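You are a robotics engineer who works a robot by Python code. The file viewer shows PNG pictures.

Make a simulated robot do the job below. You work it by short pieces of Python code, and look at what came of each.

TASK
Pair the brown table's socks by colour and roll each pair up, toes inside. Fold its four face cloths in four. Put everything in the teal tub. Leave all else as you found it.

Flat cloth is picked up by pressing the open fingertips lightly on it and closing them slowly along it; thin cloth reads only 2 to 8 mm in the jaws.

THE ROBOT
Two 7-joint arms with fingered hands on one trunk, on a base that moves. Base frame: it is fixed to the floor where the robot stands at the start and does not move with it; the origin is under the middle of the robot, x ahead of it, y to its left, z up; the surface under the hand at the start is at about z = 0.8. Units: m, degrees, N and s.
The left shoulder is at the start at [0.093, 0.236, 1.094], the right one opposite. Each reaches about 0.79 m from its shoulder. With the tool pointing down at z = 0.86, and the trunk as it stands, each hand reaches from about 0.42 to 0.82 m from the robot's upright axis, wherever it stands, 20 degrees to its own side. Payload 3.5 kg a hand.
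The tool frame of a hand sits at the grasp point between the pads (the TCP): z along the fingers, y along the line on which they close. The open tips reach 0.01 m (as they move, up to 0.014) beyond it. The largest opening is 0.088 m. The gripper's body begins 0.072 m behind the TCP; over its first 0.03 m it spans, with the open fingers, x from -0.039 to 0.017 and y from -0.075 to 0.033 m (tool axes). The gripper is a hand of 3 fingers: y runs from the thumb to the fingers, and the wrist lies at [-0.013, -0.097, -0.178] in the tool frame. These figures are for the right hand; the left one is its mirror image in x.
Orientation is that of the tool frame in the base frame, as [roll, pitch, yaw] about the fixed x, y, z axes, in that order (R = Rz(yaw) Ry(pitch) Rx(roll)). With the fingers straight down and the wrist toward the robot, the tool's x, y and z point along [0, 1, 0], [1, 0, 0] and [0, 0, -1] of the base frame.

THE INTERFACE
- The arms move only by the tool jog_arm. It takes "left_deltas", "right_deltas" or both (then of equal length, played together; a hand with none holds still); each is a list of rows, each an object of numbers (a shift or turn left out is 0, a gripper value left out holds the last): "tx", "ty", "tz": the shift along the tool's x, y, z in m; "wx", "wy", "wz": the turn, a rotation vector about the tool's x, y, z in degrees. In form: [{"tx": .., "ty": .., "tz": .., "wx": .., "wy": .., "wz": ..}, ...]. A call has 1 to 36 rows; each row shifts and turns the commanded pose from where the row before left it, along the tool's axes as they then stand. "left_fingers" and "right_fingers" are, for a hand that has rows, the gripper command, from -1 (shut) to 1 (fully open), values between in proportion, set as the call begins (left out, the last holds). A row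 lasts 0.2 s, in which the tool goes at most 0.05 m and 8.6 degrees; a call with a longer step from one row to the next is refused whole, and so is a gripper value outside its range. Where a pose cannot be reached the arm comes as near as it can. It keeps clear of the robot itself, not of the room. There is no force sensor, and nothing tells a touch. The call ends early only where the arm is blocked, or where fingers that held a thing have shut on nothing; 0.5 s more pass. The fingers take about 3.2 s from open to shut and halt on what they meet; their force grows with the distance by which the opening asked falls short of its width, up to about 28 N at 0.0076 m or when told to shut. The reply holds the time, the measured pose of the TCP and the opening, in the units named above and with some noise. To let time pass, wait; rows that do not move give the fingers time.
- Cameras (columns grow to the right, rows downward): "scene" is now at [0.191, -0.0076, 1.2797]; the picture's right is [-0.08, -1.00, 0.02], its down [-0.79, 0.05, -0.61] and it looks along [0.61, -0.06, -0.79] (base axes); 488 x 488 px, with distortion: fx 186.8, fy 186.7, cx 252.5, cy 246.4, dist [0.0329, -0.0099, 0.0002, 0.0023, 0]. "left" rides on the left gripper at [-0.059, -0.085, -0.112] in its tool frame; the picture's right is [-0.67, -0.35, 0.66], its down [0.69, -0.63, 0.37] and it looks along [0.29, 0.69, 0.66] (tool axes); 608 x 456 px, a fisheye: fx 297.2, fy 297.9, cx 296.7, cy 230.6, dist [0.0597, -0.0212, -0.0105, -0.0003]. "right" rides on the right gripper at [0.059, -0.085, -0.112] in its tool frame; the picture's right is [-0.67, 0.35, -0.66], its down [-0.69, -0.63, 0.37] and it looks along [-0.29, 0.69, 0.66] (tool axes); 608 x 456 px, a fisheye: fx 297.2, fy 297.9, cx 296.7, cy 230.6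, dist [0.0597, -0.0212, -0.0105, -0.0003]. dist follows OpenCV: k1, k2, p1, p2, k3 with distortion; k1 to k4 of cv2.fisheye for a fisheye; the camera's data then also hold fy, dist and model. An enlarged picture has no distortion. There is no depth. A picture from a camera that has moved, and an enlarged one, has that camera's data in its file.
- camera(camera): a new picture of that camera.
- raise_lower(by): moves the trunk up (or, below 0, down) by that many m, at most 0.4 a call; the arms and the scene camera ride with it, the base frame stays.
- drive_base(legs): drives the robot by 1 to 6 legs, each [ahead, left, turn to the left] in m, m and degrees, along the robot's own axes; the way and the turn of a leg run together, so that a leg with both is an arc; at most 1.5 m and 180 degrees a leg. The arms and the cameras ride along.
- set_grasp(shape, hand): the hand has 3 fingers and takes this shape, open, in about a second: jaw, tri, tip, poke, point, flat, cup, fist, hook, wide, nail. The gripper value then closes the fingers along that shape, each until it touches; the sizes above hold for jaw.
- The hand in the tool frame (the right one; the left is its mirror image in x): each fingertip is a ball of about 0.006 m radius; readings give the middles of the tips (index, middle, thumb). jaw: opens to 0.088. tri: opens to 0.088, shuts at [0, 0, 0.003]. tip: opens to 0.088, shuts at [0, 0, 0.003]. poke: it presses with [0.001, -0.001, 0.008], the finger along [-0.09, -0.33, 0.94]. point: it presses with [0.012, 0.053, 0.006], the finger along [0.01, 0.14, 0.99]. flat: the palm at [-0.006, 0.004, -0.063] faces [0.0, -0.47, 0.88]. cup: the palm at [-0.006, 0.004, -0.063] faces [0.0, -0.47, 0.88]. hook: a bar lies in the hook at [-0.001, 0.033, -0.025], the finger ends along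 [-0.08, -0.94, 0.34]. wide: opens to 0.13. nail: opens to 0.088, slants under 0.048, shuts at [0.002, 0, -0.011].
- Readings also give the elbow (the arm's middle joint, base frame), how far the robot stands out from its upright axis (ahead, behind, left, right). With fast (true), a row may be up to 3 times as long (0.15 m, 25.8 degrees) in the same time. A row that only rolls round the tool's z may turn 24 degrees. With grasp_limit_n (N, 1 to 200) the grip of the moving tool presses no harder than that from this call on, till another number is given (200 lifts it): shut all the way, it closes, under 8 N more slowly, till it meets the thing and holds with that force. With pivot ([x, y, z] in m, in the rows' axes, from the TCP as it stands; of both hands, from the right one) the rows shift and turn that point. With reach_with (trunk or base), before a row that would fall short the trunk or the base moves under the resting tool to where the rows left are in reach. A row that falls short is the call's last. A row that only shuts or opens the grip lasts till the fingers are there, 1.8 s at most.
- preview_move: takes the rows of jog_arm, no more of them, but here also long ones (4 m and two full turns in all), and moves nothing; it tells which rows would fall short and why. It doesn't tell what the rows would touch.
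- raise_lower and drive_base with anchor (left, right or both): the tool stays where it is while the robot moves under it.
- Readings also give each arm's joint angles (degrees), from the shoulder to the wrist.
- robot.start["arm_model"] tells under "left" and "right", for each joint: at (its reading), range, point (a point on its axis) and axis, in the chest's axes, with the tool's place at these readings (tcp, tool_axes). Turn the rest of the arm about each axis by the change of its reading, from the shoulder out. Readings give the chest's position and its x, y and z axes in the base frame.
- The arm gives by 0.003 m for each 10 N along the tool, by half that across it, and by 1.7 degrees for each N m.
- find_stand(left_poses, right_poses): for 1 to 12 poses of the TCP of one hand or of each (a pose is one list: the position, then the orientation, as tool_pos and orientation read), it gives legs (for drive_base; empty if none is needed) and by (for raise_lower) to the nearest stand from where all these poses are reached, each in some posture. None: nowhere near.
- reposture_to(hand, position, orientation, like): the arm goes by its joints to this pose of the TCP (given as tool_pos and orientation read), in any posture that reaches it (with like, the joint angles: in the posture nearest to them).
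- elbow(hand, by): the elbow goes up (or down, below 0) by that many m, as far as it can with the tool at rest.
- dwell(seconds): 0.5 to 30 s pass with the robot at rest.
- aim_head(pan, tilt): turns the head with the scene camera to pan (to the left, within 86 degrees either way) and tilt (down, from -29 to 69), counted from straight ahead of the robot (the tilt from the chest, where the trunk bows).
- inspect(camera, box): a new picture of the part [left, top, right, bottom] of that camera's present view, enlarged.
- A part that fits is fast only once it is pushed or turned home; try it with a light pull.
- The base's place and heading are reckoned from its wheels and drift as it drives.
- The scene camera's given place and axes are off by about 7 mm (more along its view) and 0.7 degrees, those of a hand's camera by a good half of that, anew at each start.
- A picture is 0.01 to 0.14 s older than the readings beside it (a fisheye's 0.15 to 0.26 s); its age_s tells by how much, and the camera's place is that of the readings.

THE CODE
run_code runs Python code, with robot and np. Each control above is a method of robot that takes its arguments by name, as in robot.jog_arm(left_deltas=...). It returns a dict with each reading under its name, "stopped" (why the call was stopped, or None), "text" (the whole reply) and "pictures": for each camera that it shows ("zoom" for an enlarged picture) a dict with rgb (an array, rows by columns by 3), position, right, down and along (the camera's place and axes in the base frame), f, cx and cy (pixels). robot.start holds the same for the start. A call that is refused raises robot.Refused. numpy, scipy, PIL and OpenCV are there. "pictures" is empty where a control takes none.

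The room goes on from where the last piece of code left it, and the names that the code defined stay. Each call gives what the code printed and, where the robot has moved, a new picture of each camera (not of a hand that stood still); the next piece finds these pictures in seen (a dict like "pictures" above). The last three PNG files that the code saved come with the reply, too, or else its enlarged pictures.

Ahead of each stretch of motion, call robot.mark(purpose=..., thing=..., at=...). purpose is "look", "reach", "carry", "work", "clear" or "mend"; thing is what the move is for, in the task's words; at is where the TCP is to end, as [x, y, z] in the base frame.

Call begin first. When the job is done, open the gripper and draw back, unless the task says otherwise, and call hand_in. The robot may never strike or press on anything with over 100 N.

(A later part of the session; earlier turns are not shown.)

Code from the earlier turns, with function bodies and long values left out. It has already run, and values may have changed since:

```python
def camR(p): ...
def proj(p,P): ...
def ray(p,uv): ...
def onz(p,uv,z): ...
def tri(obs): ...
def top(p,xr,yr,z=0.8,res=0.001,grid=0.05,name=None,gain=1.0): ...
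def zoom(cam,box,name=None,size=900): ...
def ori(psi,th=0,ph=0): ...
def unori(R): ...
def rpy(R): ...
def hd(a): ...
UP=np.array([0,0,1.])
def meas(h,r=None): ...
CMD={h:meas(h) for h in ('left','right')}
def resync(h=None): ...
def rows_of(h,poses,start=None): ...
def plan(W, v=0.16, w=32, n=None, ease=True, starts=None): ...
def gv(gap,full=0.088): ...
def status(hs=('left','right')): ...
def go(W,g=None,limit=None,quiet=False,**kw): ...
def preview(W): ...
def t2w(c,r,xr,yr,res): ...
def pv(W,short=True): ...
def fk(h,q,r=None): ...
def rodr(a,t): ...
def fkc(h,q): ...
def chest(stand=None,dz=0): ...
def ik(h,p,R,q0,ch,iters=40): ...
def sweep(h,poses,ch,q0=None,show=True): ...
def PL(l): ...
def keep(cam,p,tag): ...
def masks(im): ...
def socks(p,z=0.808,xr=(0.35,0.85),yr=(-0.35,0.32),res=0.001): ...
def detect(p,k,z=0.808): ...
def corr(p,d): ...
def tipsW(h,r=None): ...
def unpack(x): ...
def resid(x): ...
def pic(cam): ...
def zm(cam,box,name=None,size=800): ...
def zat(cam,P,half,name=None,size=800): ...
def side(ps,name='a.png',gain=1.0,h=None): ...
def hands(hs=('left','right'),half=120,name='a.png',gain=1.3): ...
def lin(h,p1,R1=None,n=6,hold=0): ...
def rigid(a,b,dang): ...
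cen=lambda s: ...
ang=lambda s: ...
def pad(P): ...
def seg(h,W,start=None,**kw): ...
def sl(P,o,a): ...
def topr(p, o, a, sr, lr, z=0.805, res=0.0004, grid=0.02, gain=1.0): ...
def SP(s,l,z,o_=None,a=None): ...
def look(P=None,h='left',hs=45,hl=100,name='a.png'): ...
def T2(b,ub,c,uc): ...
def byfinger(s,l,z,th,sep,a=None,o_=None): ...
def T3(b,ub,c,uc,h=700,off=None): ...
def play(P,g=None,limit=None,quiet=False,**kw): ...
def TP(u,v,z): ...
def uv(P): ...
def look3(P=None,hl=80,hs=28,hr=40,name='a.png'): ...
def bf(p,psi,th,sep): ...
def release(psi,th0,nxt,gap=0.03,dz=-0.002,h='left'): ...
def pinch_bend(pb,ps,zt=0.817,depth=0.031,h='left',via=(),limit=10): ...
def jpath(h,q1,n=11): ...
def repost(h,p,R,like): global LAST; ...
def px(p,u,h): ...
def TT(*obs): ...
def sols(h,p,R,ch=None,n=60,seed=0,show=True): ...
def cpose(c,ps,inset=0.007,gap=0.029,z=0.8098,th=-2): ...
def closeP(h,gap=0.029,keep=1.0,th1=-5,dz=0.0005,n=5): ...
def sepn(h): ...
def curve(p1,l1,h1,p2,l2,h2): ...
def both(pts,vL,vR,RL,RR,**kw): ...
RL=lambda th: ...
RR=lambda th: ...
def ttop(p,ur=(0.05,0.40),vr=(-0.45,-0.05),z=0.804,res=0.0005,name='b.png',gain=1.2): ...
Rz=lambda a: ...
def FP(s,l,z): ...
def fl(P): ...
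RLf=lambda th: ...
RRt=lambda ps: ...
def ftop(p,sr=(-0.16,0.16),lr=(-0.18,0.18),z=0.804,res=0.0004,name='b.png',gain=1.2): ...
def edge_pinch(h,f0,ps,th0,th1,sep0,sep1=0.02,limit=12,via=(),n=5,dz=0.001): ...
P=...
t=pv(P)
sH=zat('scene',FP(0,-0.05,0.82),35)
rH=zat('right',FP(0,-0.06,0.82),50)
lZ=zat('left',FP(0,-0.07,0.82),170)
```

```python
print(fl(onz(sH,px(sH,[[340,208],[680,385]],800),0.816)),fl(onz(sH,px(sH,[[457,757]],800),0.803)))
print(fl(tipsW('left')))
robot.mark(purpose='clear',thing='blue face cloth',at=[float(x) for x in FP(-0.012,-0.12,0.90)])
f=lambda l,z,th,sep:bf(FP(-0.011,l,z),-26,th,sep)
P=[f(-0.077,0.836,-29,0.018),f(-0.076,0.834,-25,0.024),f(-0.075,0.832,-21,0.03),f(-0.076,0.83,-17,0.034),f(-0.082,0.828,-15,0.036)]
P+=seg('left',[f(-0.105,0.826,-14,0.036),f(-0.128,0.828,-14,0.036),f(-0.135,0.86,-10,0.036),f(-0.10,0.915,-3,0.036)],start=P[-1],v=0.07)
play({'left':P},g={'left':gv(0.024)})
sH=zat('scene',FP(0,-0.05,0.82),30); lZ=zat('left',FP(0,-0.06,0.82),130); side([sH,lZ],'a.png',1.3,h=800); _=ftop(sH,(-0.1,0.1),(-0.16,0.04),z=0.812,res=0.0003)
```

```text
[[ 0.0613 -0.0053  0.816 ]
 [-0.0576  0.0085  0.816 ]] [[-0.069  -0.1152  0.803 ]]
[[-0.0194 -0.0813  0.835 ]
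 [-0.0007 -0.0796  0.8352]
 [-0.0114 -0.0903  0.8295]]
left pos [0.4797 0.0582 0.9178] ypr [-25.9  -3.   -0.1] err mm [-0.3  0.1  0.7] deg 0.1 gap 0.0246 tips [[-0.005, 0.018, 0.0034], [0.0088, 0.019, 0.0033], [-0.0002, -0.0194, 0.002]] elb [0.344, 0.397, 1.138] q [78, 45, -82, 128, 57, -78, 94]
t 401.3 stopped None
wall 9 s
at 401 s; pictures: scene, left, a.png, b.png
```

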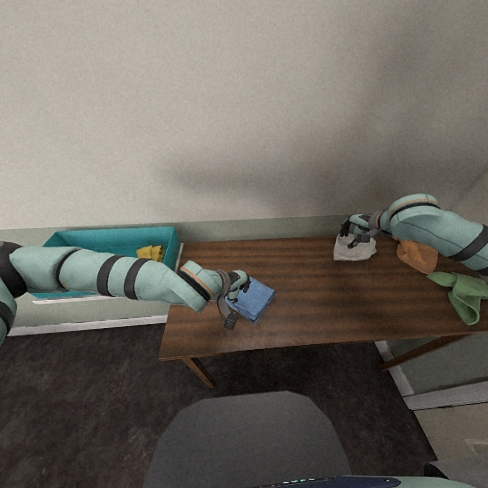

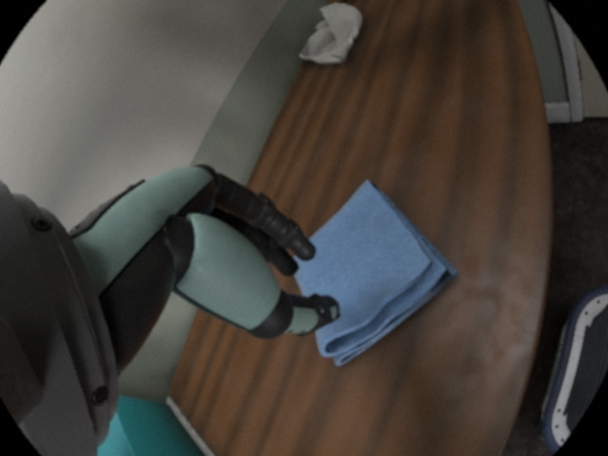

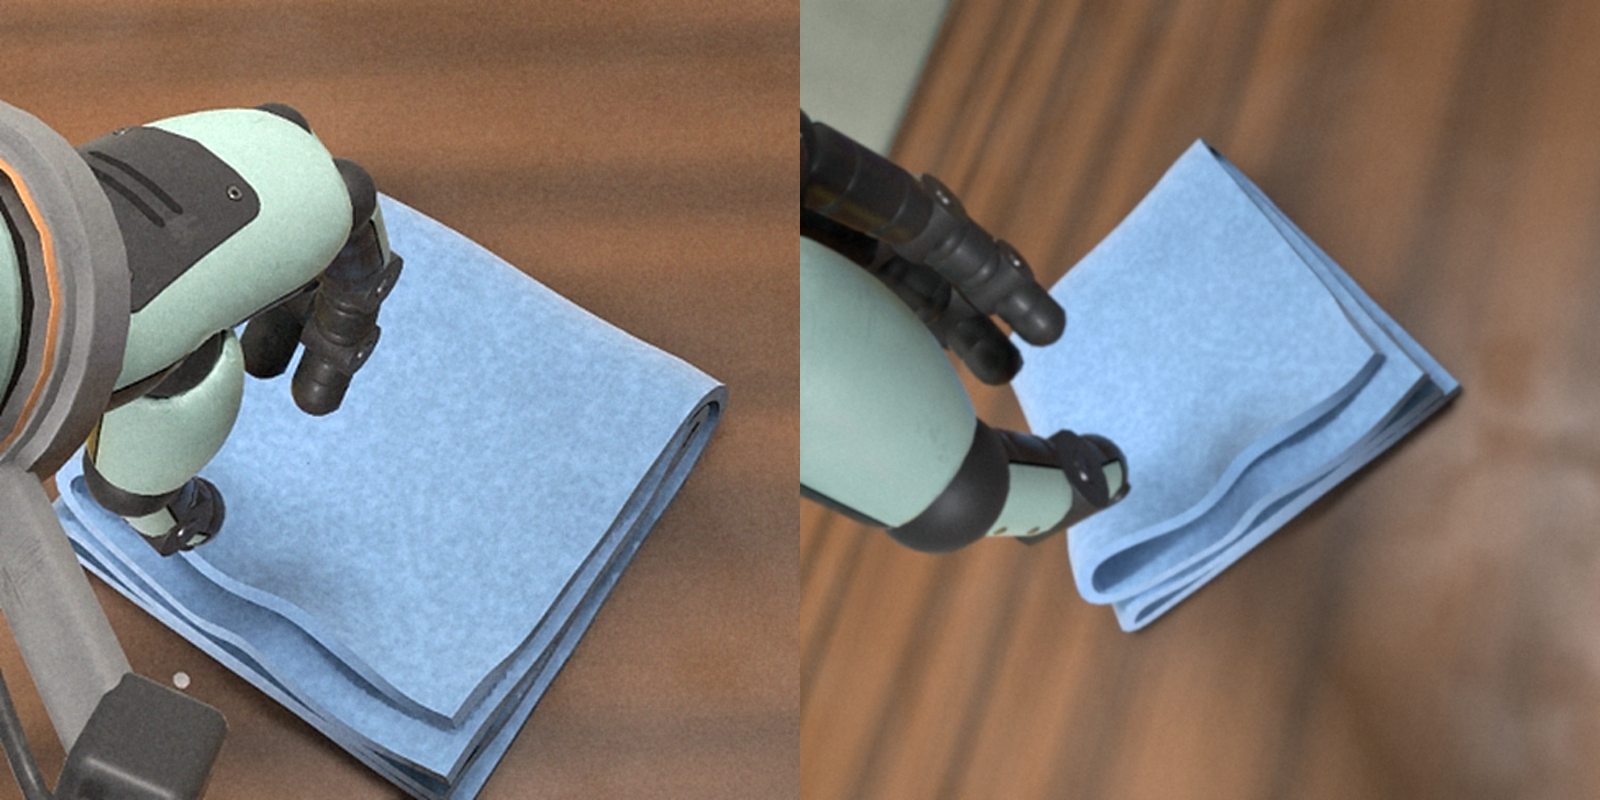

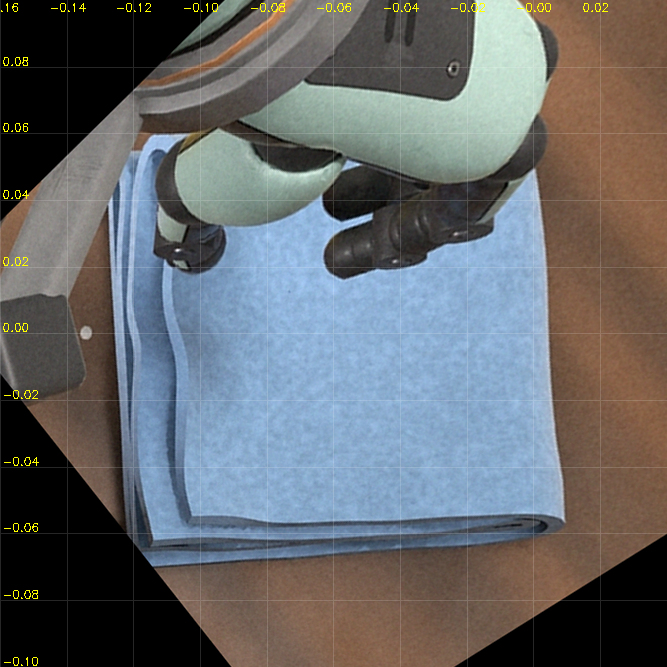

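```python
def tst(h,L): 
    t=pv({h:L}); return t[:150]
via=(TP(0.22,0.1,1.06),ori(10,10))
for nm,L in [('A psi13 v.335',[(TP(0.27,0.335,0.95),ori(15,15)),(TP(0.355,0.335,0.84),ori(15,5))]),
             ('A psi13 v.235',[(TP(0.27,0.235,0.95),ori(15,15)),(TP(0.355,0.235,0.84),ori(15,10))]),
             ('B psi95',[(TP(0.3,0.3,1.03),ori(60,-15)),(TP(0.305,0.385,0.94),ori(95,-30)),(TP(0.305,0.295,0.835),ori(95,-18))]),
             ('C psi13 back',[(TP(0.38,0.335,0.95),ori(20,-30)),(TP(0.275,0.335,0.835),ori(15,-5))])]:
    print(nm,tst('left',[via]+L)); _=sweep('left',L,chest(),[75,60,-65,90,80,-70,60])
tz=zat('scene',TP(0.31,0.22,0.85),75); side([tz],'a.png',1.3,h=900)
```

```text
A psi13 v.335 left hand would fall short: row 3 (row 3: the arm is stretched; short by 0.061 m and 4.0 degrees; the last pose is in reach with the trunk moved by -0
l [0.514 0.644 0.95 ] [15. 15.  0.] err 0.000 [59, 71, -45, 46, 110, -81, 10] elb [0.22 0.49 1.15] wr [0.46 0.64 1.15]
l [0.597 0.663 0.84 ] [15.  5. -0.] err 0.042 [58, 52, -43, 24, 102, -55, -12] elb [0.28 0.44 1.09] wr [0.49 0.62 1.02]
A psi13 v.235 every row is in reach
l [0.536 0.547 0.95 ] [15. 15.  0.] err 0.000 [62, 77, -57, 72, 107, -74, 33] elb [0.2  0.5  1.17] wr [0.49 0.55 1.15]
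l [0.619 0.566 0.84 ] [15. 10. -0.] err 0.000 [65, 45, -46, 22, 95, -61, 2] elb [0.32 0.41 1.1 ] wr [0.55 0.56 1.03]
B psi95 every row is in reach
l [0.551 0.617 1.03 ] [ 60. -15.   0.] err 0.000 [66, 83, -61, 87, 66, -80, 102] elb [0.18 0.5  1.2 ] wr [0.47 0.5  1.18]
l [0.537 0.701 0.94 ] [ 95. -30.   0.] err 0.000 [58, 57, -51, 52, 40, -99, 128] elb [0.27 0.45 1.1 ] wr [0.54 0.53 1.05]
l [0.557 0.613 0.835] [ 95. -18.   0.] err 0.000 [50, 40, -31, 48, 30, -101, 126] elb [0.28 0.41 1.03] wr [0.56 0.47 0.97]
C psi13 back every row is in reach
l [0.621 0.669 0.95 ] [ 20. -30.   0.] err 0.000 [70, 74, -94, 52, 62, 6, 47] elb [0.23 0.49 1.17] wr [0.45 0.62 1.06]
l [0.519 0.645 0.835] [15. -5.  0.] err 0.000 [73, 75, -115, 56, -5, 16, 115] elb [0.22 0.49 1.17] wr [0.41 0.63 1.  ]
at 401 s; pictures: scene, a.png
```

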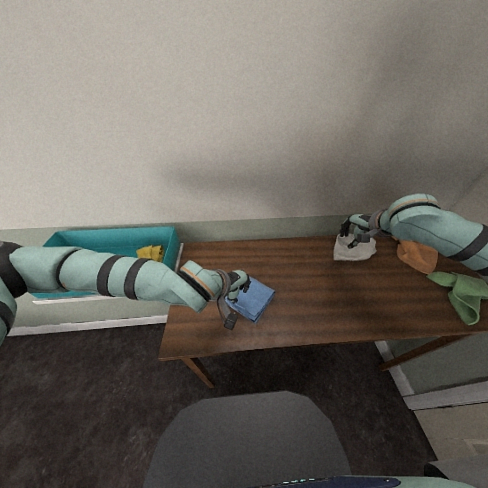

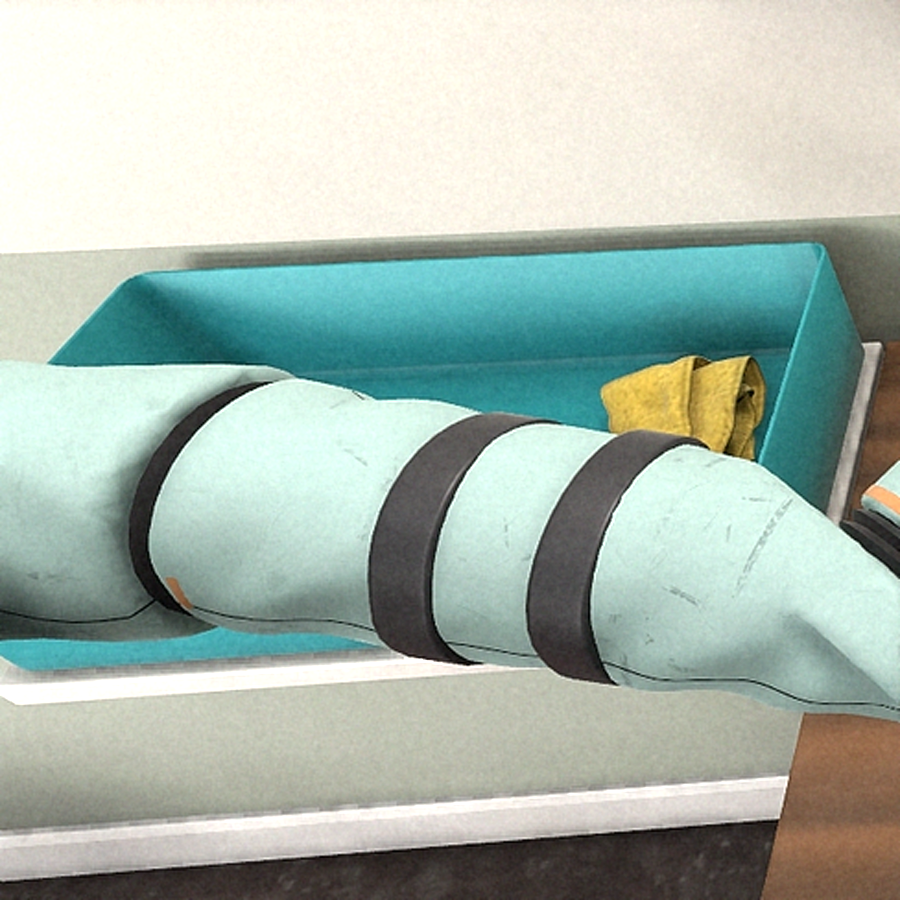

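```python
f0=FP(-0.002,0.015,0.807)
robot.mark(purpose='reach',thing='blue face cloth',at=[float(x) for x in FP(-0.003,-0.008,0.817)])
p,R=bf(f0,-25,17,0.048)
edge_pinch('left',f0,-25,17,26,0.048,sep1=0.026,via=[(p+UP*0.055-0.02*hd(-25),ori(-25,11))],limit=14,dz=0.002)
rH=zat('right',FP(0,0.0,0.82),45); lZ=zat('left',FP(0,-0.03,0.81),150); side([lZ,rH],'a.png',1.3,h=700)
```

```text
down [-0.0003  0.0003  0.0004] [[0.5977, -0.0037, 0.8075], [0.6025, 0.0086, 0.8079], [0.5585, 0.0197, 0.8227]]
left pos [0.5707 0.0143 0.8179] ypr [-25.3  26.2  -0.3] err mm [-0.3  0.2  0.5] deg 0.4 gap 0.0035 tips [[-0.0052, 0.005, 0.0039], [0.0099, 0.0064, 0.0048], [0.0, -0.017, 0.0026]] elb [0.398, 0.249, 1.105] q [82, 15, -84, 68, 95, -77, 57]
t 406.1 stopped None
wall 7 s
(array([22.6, 25.5]), 0.0035)
at 406 s; pictures: scene, left, a.png
```

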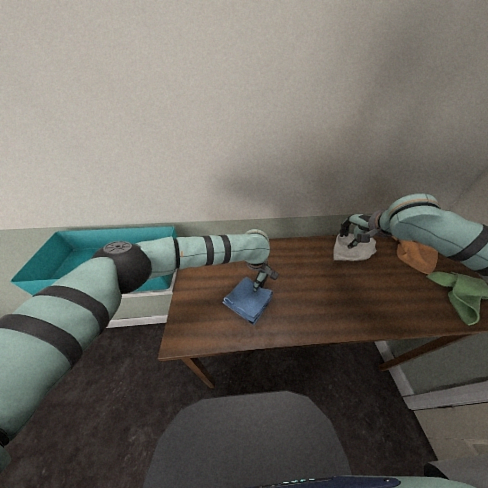

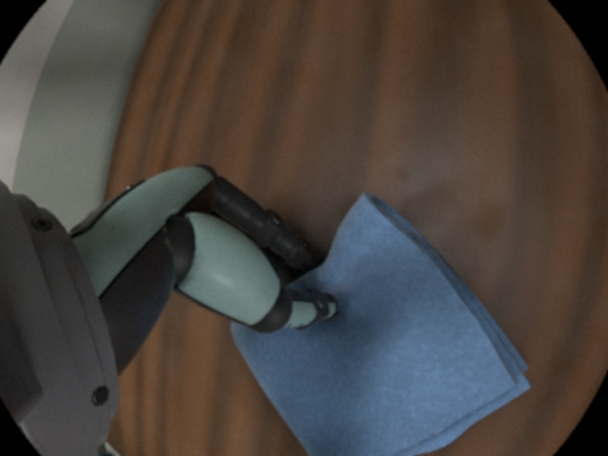

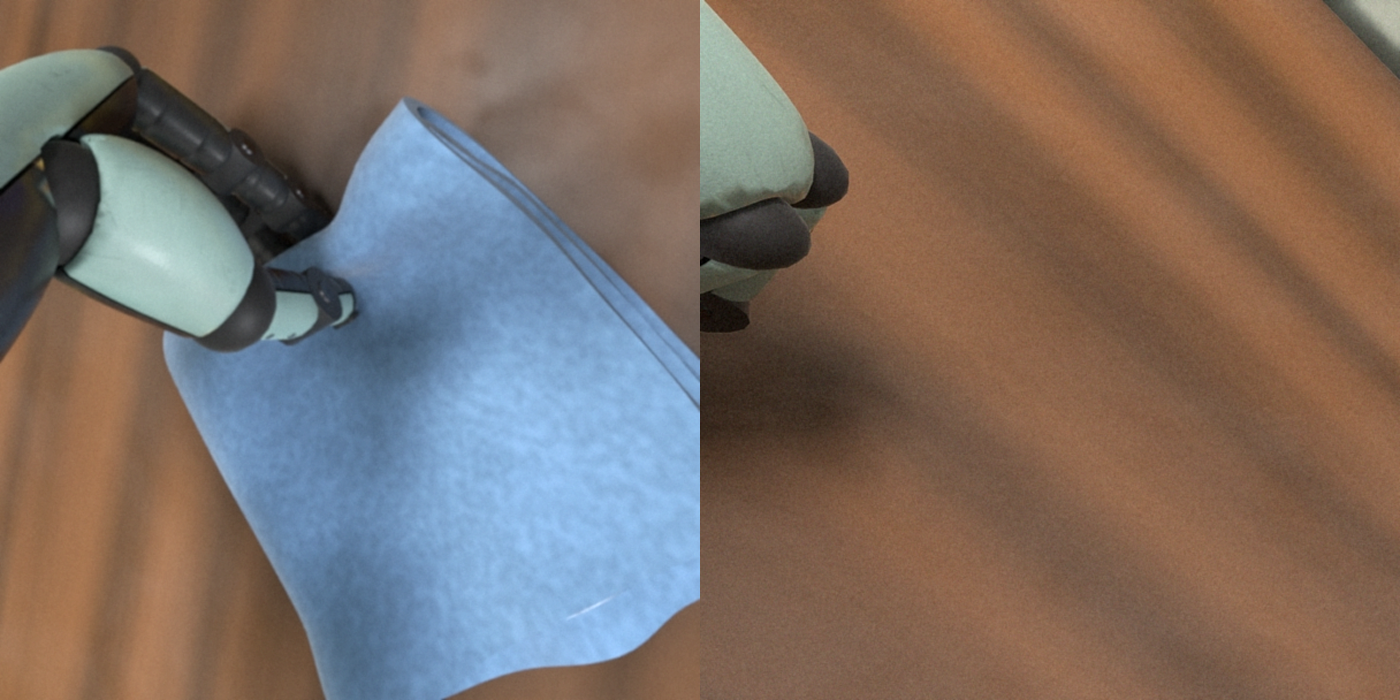

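```python
p0=CMD['left'][0]
robot.mark(purpose='carry',thing='blue face cloth',at=[float(x) for x in TP(0.305,0.295,0.835)])
go({'left':[(p0+UP*0.02-0.004*hd(-25),ori(-25,24)),(p0+UP*0.10-0.035*hd(-25),ori(-22,14)),(TP(0.2,-0.15,1.03),ori(10,3))]},v=[0.05,0.1,0.14])
print(sepn('left'))
Pm=meas('left')[0]-UP*0.05
sH=zat('scene',Pm,40); lZ=zat('left',Pm,140); side([sH,lZ],'a.png',1.3,h=700)
```

```text
left pos [0.554  0.1566 1.0309] ypr [10.1  3.3  0.2] err mm [-0.6  0.8  0.9] deg 0.4 gap 0.0 tips [[-0.0045, 0.0016, 0.003], [0.0093, 0.0042, 0.0051], [0.004, -0.0147, 0.0034]] elb [0.332, 0.405, 1.263] q [100, 55, -84, 116, 92, -89, 112]
t 409.5 stopped None
wall 15 s
(array([18.4, 19.7]), 0.0)
at 410 s; pictures: scene, left, a.png
```

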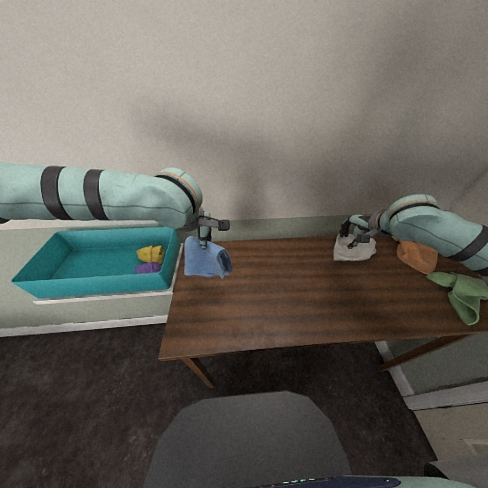

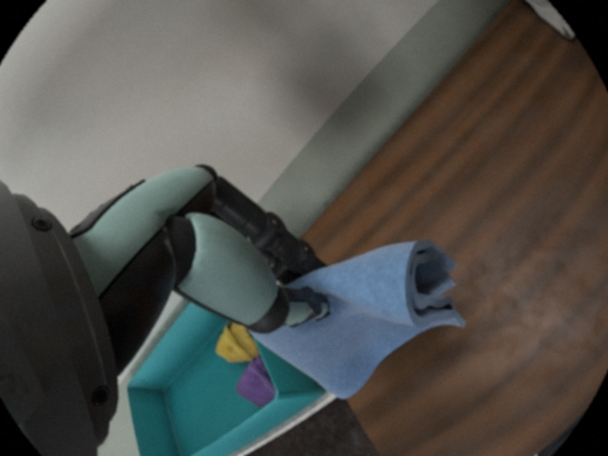

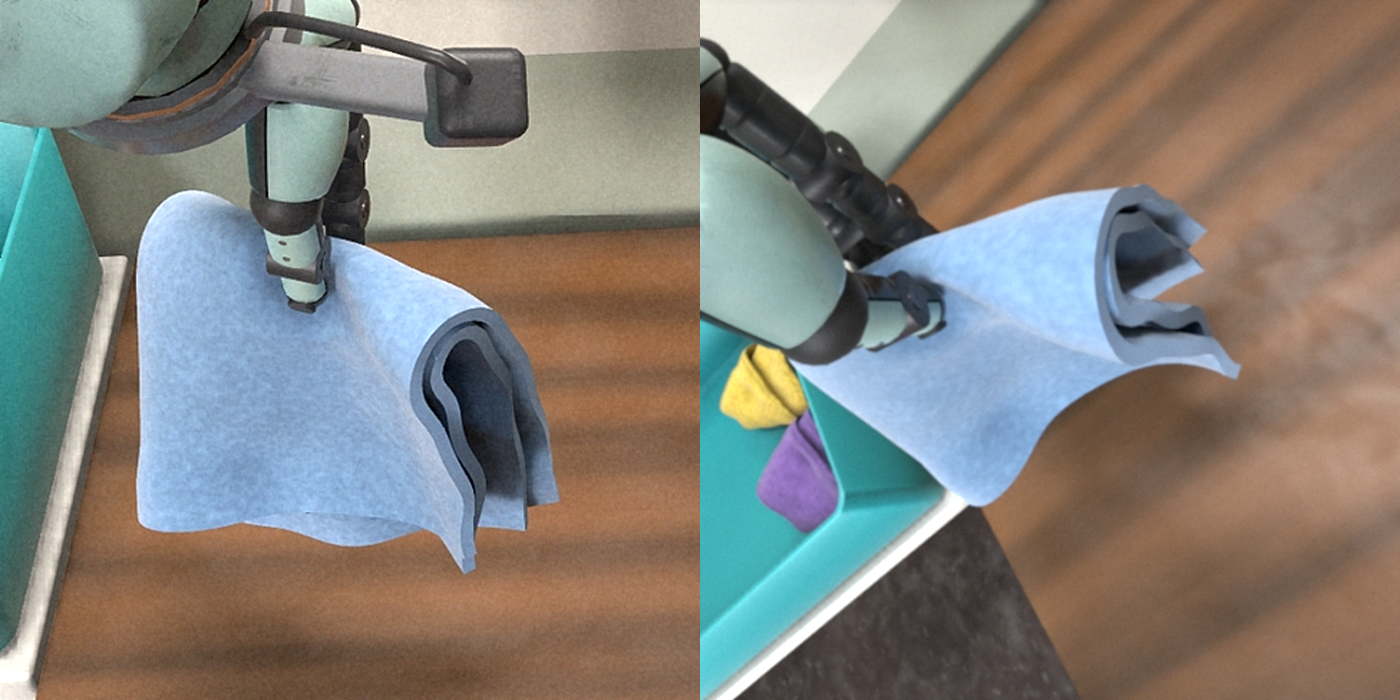

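```python
P=plan({'left':[(TP(0.26,0.08,1.06),ori(48,-10)),(TP(0.306,0.355,1.035),ori(97,-30))]},v=0.16,w=34)
t=pv(P);print(t[:300]); _=sweep('left',P['left'][2::3],chest())
if t.startswith('every'): play(P)
print(sepn('left'))
```

```text
every row is in reach
l [0.559 0.232 1.045] [22. -1.  1.] err 0.000 [99, 63, -83, 118, 90, -94, 118] elb [0.3  0.44 1.26] wr [0.46 0.2  1.22]
l [0.561 0.322 1.057] [37. -6.  1.] err 0.000 [96, 72, -83, 116, 87, -99, 124] elb [0.26 0.46 1.26] wr [0.46 0.26 1.22]
l [0.561 0.413 1.06 ] [ 51. -11.   1.] err 0.000 [91, 77, -82, 111, 84, -103, 129] elb [0.24 0.48 1.25] wr [0.47 0.32 1.22]
l [0.558 0.505 1.057] [ 67. -18.   2.] err 0.000 [87, 77, -81, 101, 80, -111, 136] elb [0.23 0.48 1.24] wr [0.5  0.37 1.2 ]
l [0.552 0.596 1.048] [ 83. -25.   2.] err 0.000 [80, 73, -76, 84, 74, -115, 139] elb [0.24 0.48 1.21] wr [0.52 0.44 1.17]
l [0.544 0.672 1.035] [ 97. -30.  -0.] err 0.000 [71, 65, -65, 62, 61, -115, 136] elb [0.27 0.47 1.17] wr [0.55 0.5  1.14]
left pos [0.5447 0.6714 1.0362] ypr [ 96.8 -30.2   0.1] err mm [ 0.4 -0.3  1.2] deg 0.2 gap 0.0 tips [[-0.0055, -0.0021, 0.0019], [0.0067, 0.0053, 0.0048], [0.0104, -0.0125, 0.0017]] elb [0.275, 0.463, 1.222] q [88, 68, -97, 65, 76, -107, 142]
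t 415.7 stopped None
wall 13 s
(array([19. , 18.4]), 0.0)
at 416 s; pictures: scene, left
```

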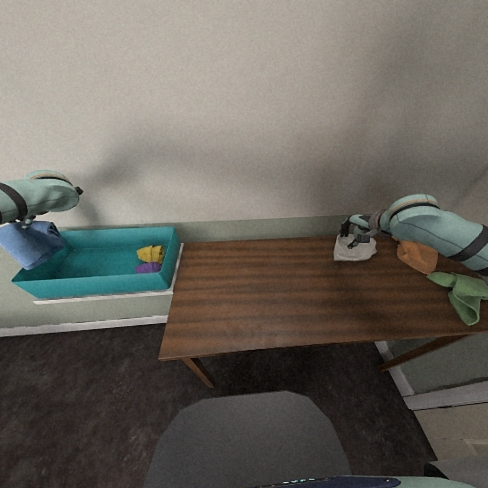

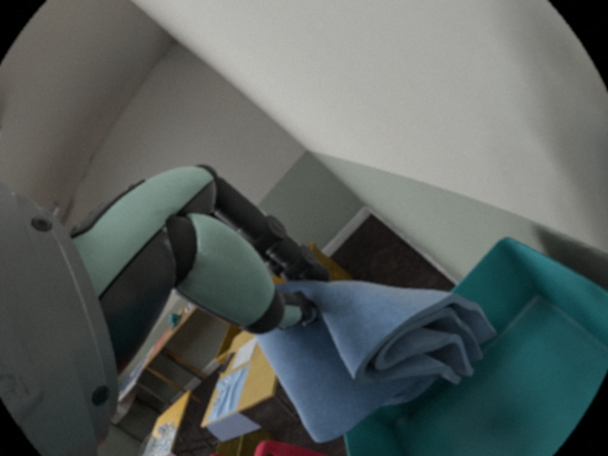

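```python
Pm=meas('left')[0]-UP*0.07
sH=zat('scene',Pm,42); lZ=zat('left',Pm,200); side([sH,lZ],'a.png',1.3,h=800)
```

```text
at 418 s; pictures: a.png
```

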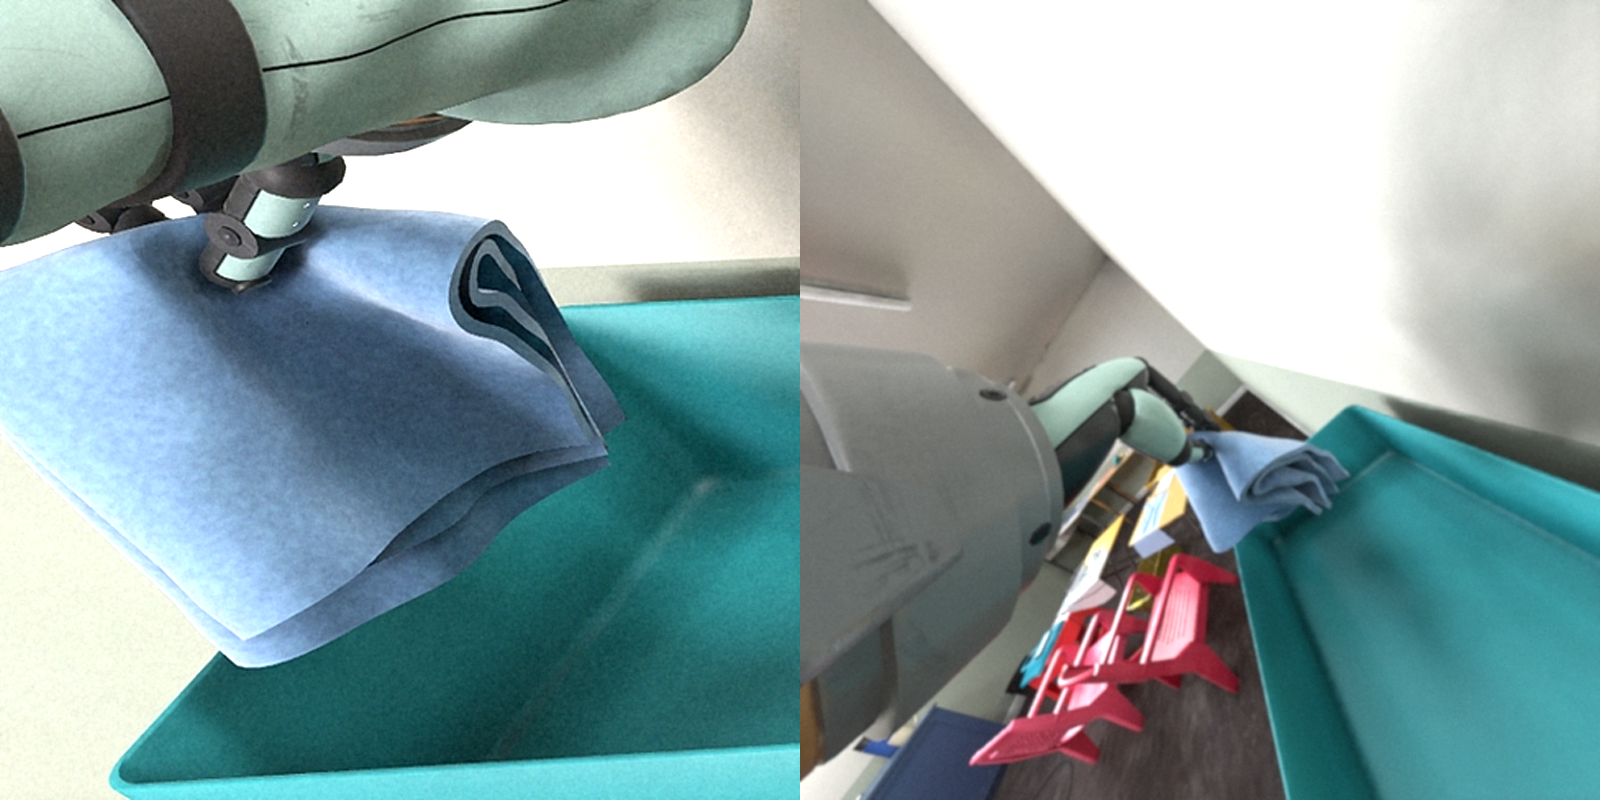

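```python
for nm,o_ in [('near1',[(sH,(245,637),800),(lZ,(420,548),800)]),('far1',[(sH,(604,447),800),(lZ,(520,514),800)]),('far4',[(sH,(625,418),800),(lZ,(551,474),800)]),('spine far',[(sH,(465,250),800),(lZ,(447,480),800)]),('floorFL',[(sH,(708,485),800),(lZ,(588,452),800)])]:
    X,e=TT(*o_);print(nm,uv(X),X[2].round(3),round(e,4))
print(uv(onz(lZ,px(lZ,[[588,452],[470,540],[540,690]],800),0.812)),uv(onz(lZ,px(lZ,[[555,407],[440,550]],800),0.904)),uv(onz(sH,px(sH,[[115,778]],800),0.904)))
print(uv(meas('left')[0]))
```

```text
near1 [[0.224 0.352]] 0.949 0.005
far1 [[0.32  0.329]] 0.929 0.0012
far4 [[0.36  0.359]] 0.904 0.0004
spine far [[0.314 0.304]] 1.019 0.0004
floorFL [[0.42  0.423]] 0.808 0.0004
[[0.419 0.421]
 [0.214 0.425]
 [0.222 0.295]] [[0.423 0.415]
 [0.219 0.368]] [[0.212 0.423]]
[[0.306 0.355]]
at 418 s; pictures: none, as the robot has not moved
```

```python
P=plan({'left':[(TP(0.322,0.384,0.975),ori(99,-32)),(TP(0.324,0.384,0.94),ori(100,-32)),(TP(0.324,0.352,0.912),ori(100,-31)),(TP(0.324,0.312,0.875),ori(100,-28)),(TP(0.324,0.282,0.838),ori(100,-24))]},v=0.09)
t=pv(P);print(t[:300]); _=sweep('left',P['left'][2::3],chest())
if t.startswith('every'): play(P)
print(sepn('left'))
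Pm=TP(0.315,0.33,0.82)
sH=zat('scene',Pm,40); lZ=zat('left',meas('left')[0],200); side([sH,lZ],'a.png',1.3,h=800)
```

```text
every row is in reach
l [0.551 0.698 0.997] [ 98. -31.   0.] err 0.000 [74, 59, -75, 49, 58, -102, 133] elb [0.29 0.45 1.16] wr [0.56 0.52 1.1 ]
l [0.555 0.704 0.945] [100. -32.  -0.] err 0.000 [68, 49, -64, 33, 44, -95, 129] elb [0.31 0.42 1.11] wr [0.57 0.53 1.04]
l [0.563 0.67  0.909] [100. -31.   0.] err 0.000 [63, 43, -48, 34, 32, -99, 130] elb [0.32 0.4  1.08] wr [0.58 0.5  1.01]
l [0.572 0.632 0.873] [100. -28.  -0.] err 0.000 [58, 35, -31, 33, 18, -100, 129] elb [0.32 0.38 1.05] wr [0.59 0.46 0.98]
l [0.578 0.605 0.838] [100. -24.  -0.] err 0.000 [58, 28, -19, 27, 6, -95, 126] elb [0.33 0.35 1.04] wr [0.59 0.44 0.96]
left pos [0.5782 0.6047 0.8398] ypr [100.  -24.3   0.1] err mm [-0.1  0.   1.8] deg 0.3 gap 0.0 tips [[-0.0055, -0.0021, 0.0019], [0.0067, 0.0053, 0.0048], [0.0104, -0.0125, 0.0017]] elb [0.342, 0.382, 1.095] q [72, 40, -94, 34, 73, -94, 145]
t 422.4 stopped None
wall 17 s
(array([19. , 18.4]), 0.0)
at 422 s; pictures: scene, left, a.png
```

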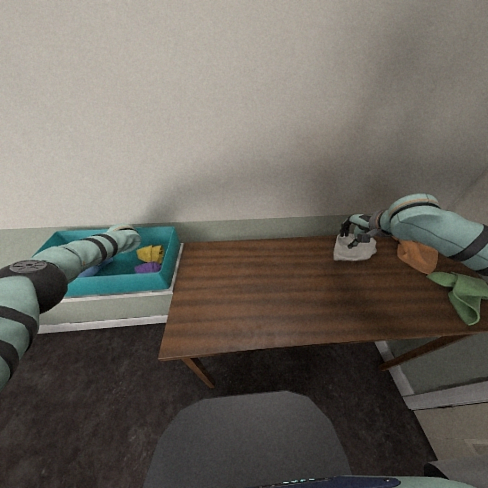

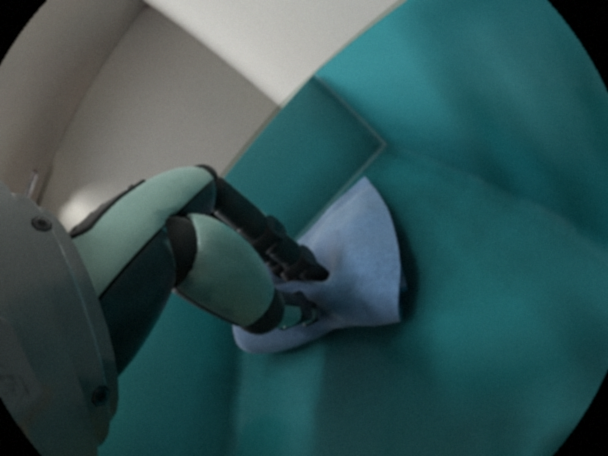

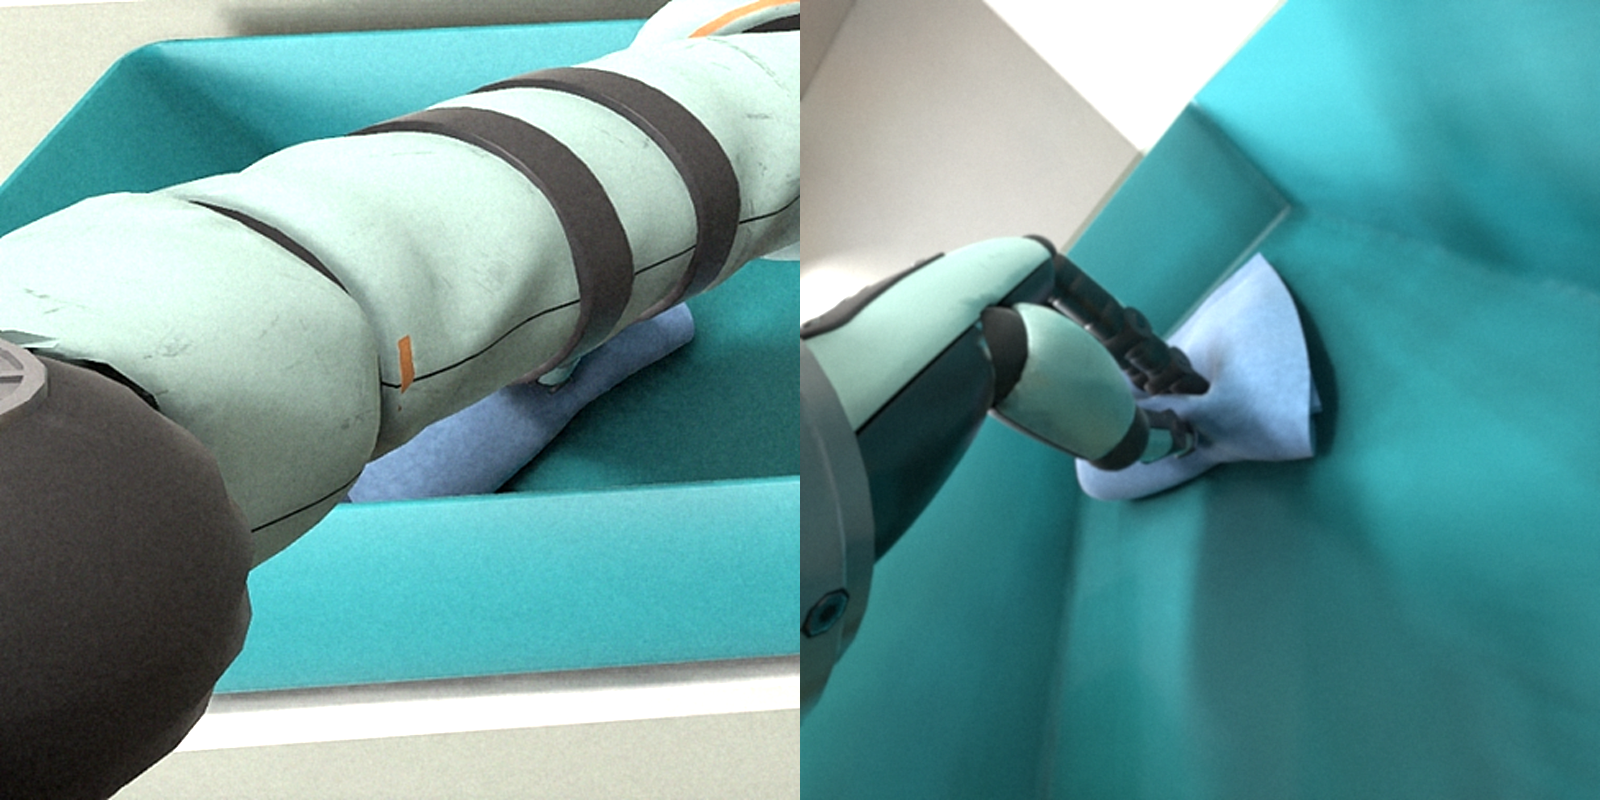

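```python
lZ=zm('left',[290,160,450,360]); side([lZ],'a.png',1.5,h=900)
print(uv(onz(lZ,px(lZ,[[450,450]],900),0.82)))
```

```text
[[0.354 0.278]]
at 422 s; pictures: a.png
```

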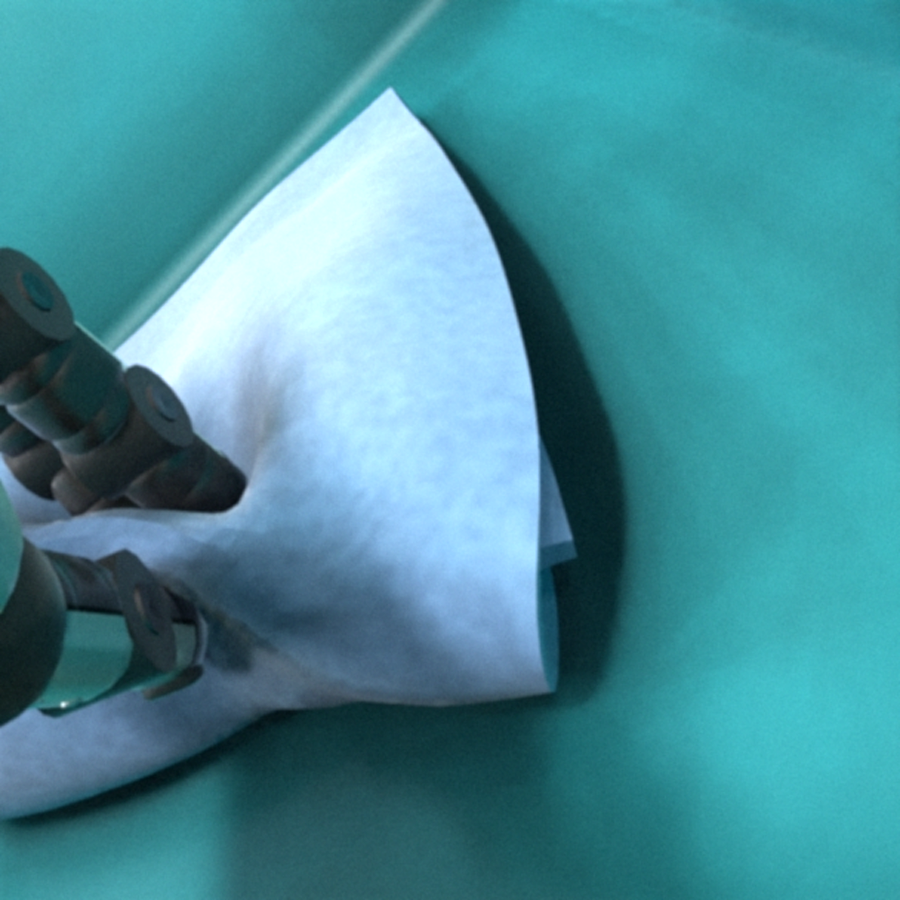

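```python
for z in (0.814,0.825,0.835):
    print(z,uv(onz(lZ,px(lZ,[[573,545],[540,440],[390,90],[550,690],[530,400]],900),z)).tolist())
print(uv(lZ['position']),lZ['position'])
s2=zat('scene',TP(0.35,0.29,0.825),18); side([s2],'a.png',1.5,h=800)
```

```text
0.814 [[0.358, 0.258], [0.363, 0.275], [0.386, 0.392], [0.348, 0.245], [0.365, 0.283]]
0.825 [[0.36, 0.246], [0.364, 0.261], [0.384, 0.363], [0.351, 0.234], [0.366, 0.267]]
0.835 [[0.362, 0.235], [0.365, 0.248], [0.383, 0.338], [0.353, 0.225], [0.367, 0.254]]
[[0.373 0.155]] [0.65493159 0.49157359 0.90684062]
at 422 s; pictures: a.png
```

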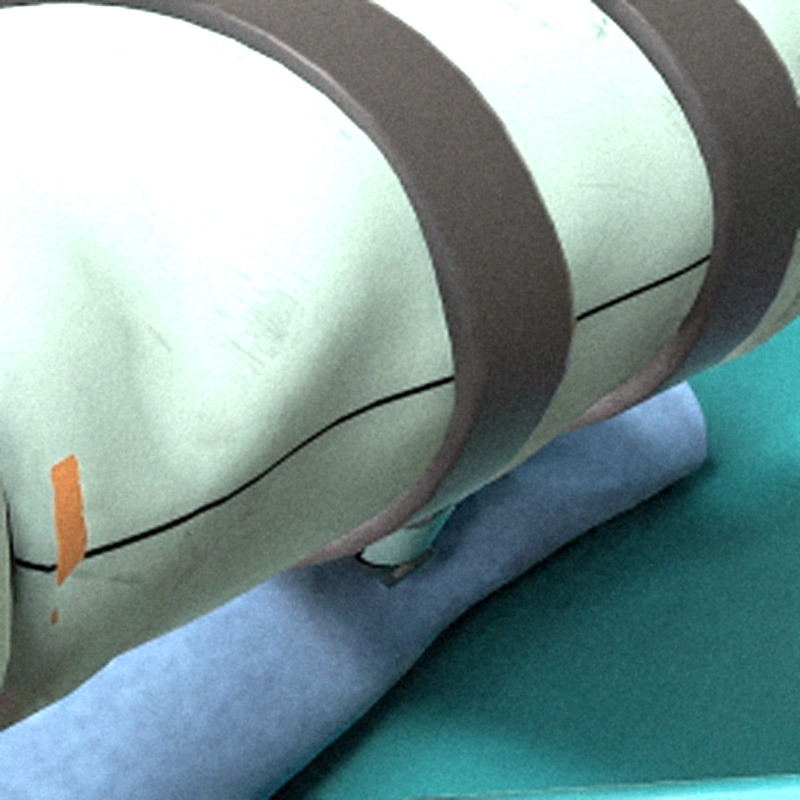

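```python
robot.mark(purpose='mend',thing='blue face cloth',at=[float(x) for x in TP(0.165,0.24,1.05)])
P=plan({'left':[(TP(0.322,0.305,0.90),ori(98,-24)),(TP(0.305,0.315,1.0),ori(85,-16)),(TP(0.25,0.28,1.06),ori(55,0)),(TP(0.17,0.245,1.055),ori(20,14))]},v=0.12,w=34)
t=pv(P);print(t[:300])
if t.startswith('every'): play(P)
print(sepn('left'))
```

```text
every row is in reach
left pos [0.4365 0.5345 1.0561] ypr [20.3 14.  -0.1] err mm [-0.   0.5  1.1] deg 0.3 gap 0.0 tips [[-0.0055, -0.0021, 0.0019], [0.0077, 0.0028, 0.0052], [0.0045, -0.0158, 0.0035]] elb [0.096, 0.503, 1.275] q [86, 105, -82, 100, 118, -74, 44]
t 427.2 stopped None
wall 18 s
(array([17. , 18.9]), 0.0)
at 427 s; pictures: scene, left
```

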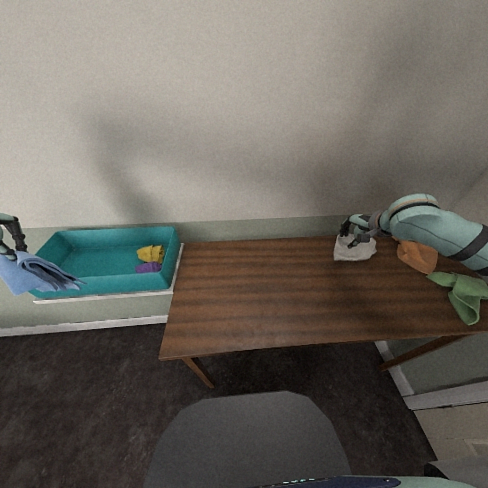

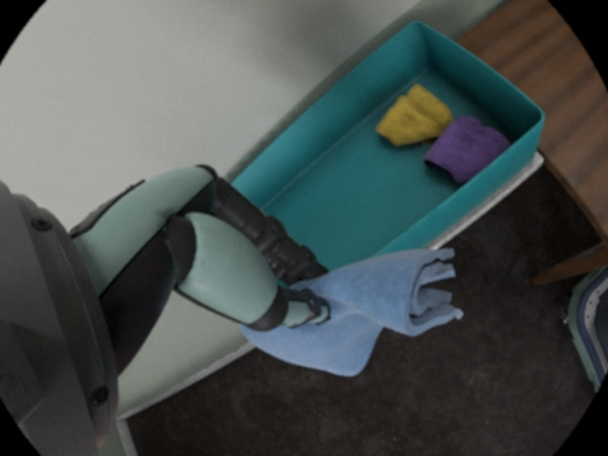

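```python
Pm=meas('left')[0]-UP*0.06
sH=zat('scene',Pm,45); lZ=zat('left',meas('left')[0]-UP*0.03,170); side([sH,lZ],'a.png',1.3,h=800)
```

```text
at 427 s; pictures: a.png
```

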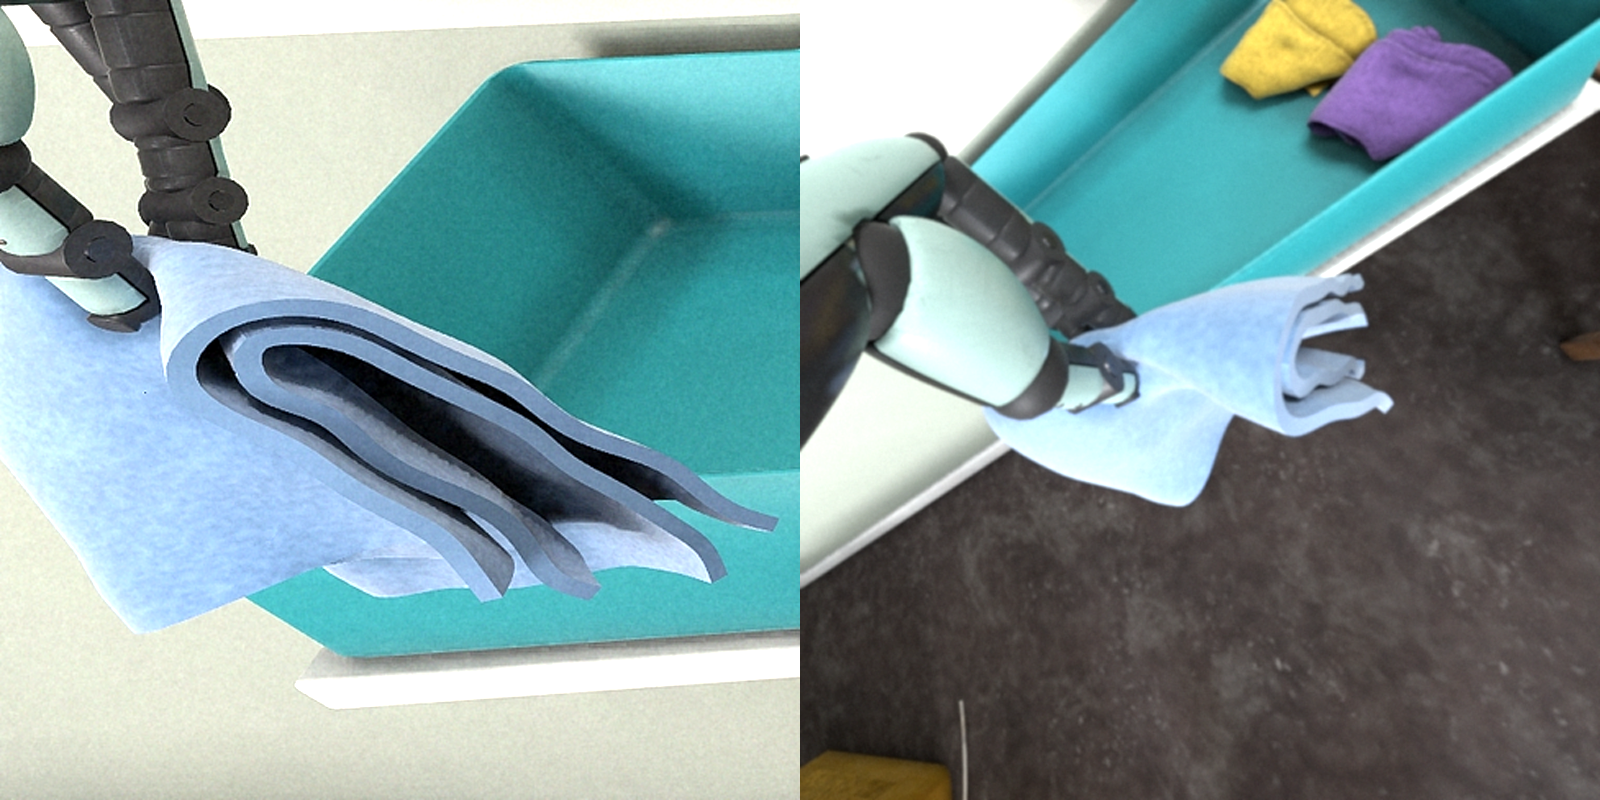

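```python
for nm,o_ in [('left1',[(sH,(142,632),800),(lZ,(385,504),800)]),('open1',[(sH,(490,597),800),(lZ,(588,407),800)]),('open2',[(sH,(592,592),800),(lZ,(562,370),800)]),('open3',[(sH,(716,578),800),(lZ,(565,320),800)]),('open4',[(sH,(772,525),800),(lZ,(560,283),800)]),('spine',[(sH,(205,335),800),(lZ,(485,365),800)])]:
    X,e=TT(*o_);print(nm,uv(X),X[2].round(3),round(e,4))
print(uv(meas('left')[0]))
print(uv(onz(lZ,px(lZ,[[420,70],[455,98],[510,125],[575,162]],800),0.825)))
```

```text
left1 [[0.116 0.288]] 0.973 0.0002
open1 [[0.115 0.198]] 0.98 0.0002
open2 [[0.13  0.199]] 0.955 0.001
open3 [[0.148 0.187]] 0.933 0.0001
open4 [[0.163 0.178]] 0.935 0.0011
spine [[0.132 0.205]] 1.07 0.0013
[[0.17  0.246]]
[[0.381 0.155]
 [0.339 0.149]
 [0.291 0.134]
 [0.241 0.121]]
at 427 s; pictures: none, as the robot has not moved
```

```python
robot.mark(purpose='carry',thing='blue face cloth',at=[float(x) for x in TP(0.348,0.238,0.838)])
P=plan({'left':[(TP(0.185,0.24,0.99),ori(19,14)),(TP(0.255,0.238,0.972),ori(18,16)),(TP(0.297,0.238,0.925),ori(17,14)),(TP(0.335,0.238,0.872),ori(16,9)),(TP(0.348,0.238,0.84),ori(16,6))]},v=0.09)
t=pv(P);print(t[:300])
if t.startswith('every'): play(P)
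print(sepn('left'))
Pm=TP(0.3,0.235,0.82)
sH=zat('scene',Pm,35); lZ=zat('left',meas('left')[0]-0.04*hd(13),200); side([sH,lZ],'a.png',1.3,h=800)
```

```text
every row is in reach
left pos [0.6115 0.5673 0.8406] ypr [16.   6.3 -0.1] err mm [-0.   0.1  0.6] deg 0.3 gap 0.0 tips [[-0.0055, -0.0021, 0.0019], [0.0077, 0.0028, 0.0052], [0.0051, -0.0145, 0.0029]] elb [0.281, 0.455, 1.128] q [68, 59, -80, 43, 112, -44, 11]
t 431.5 stopped None
wall 21 s
(array([16.3, 17.6]), 0.0)
at 432 s; pictures: scene, left, a.png
```

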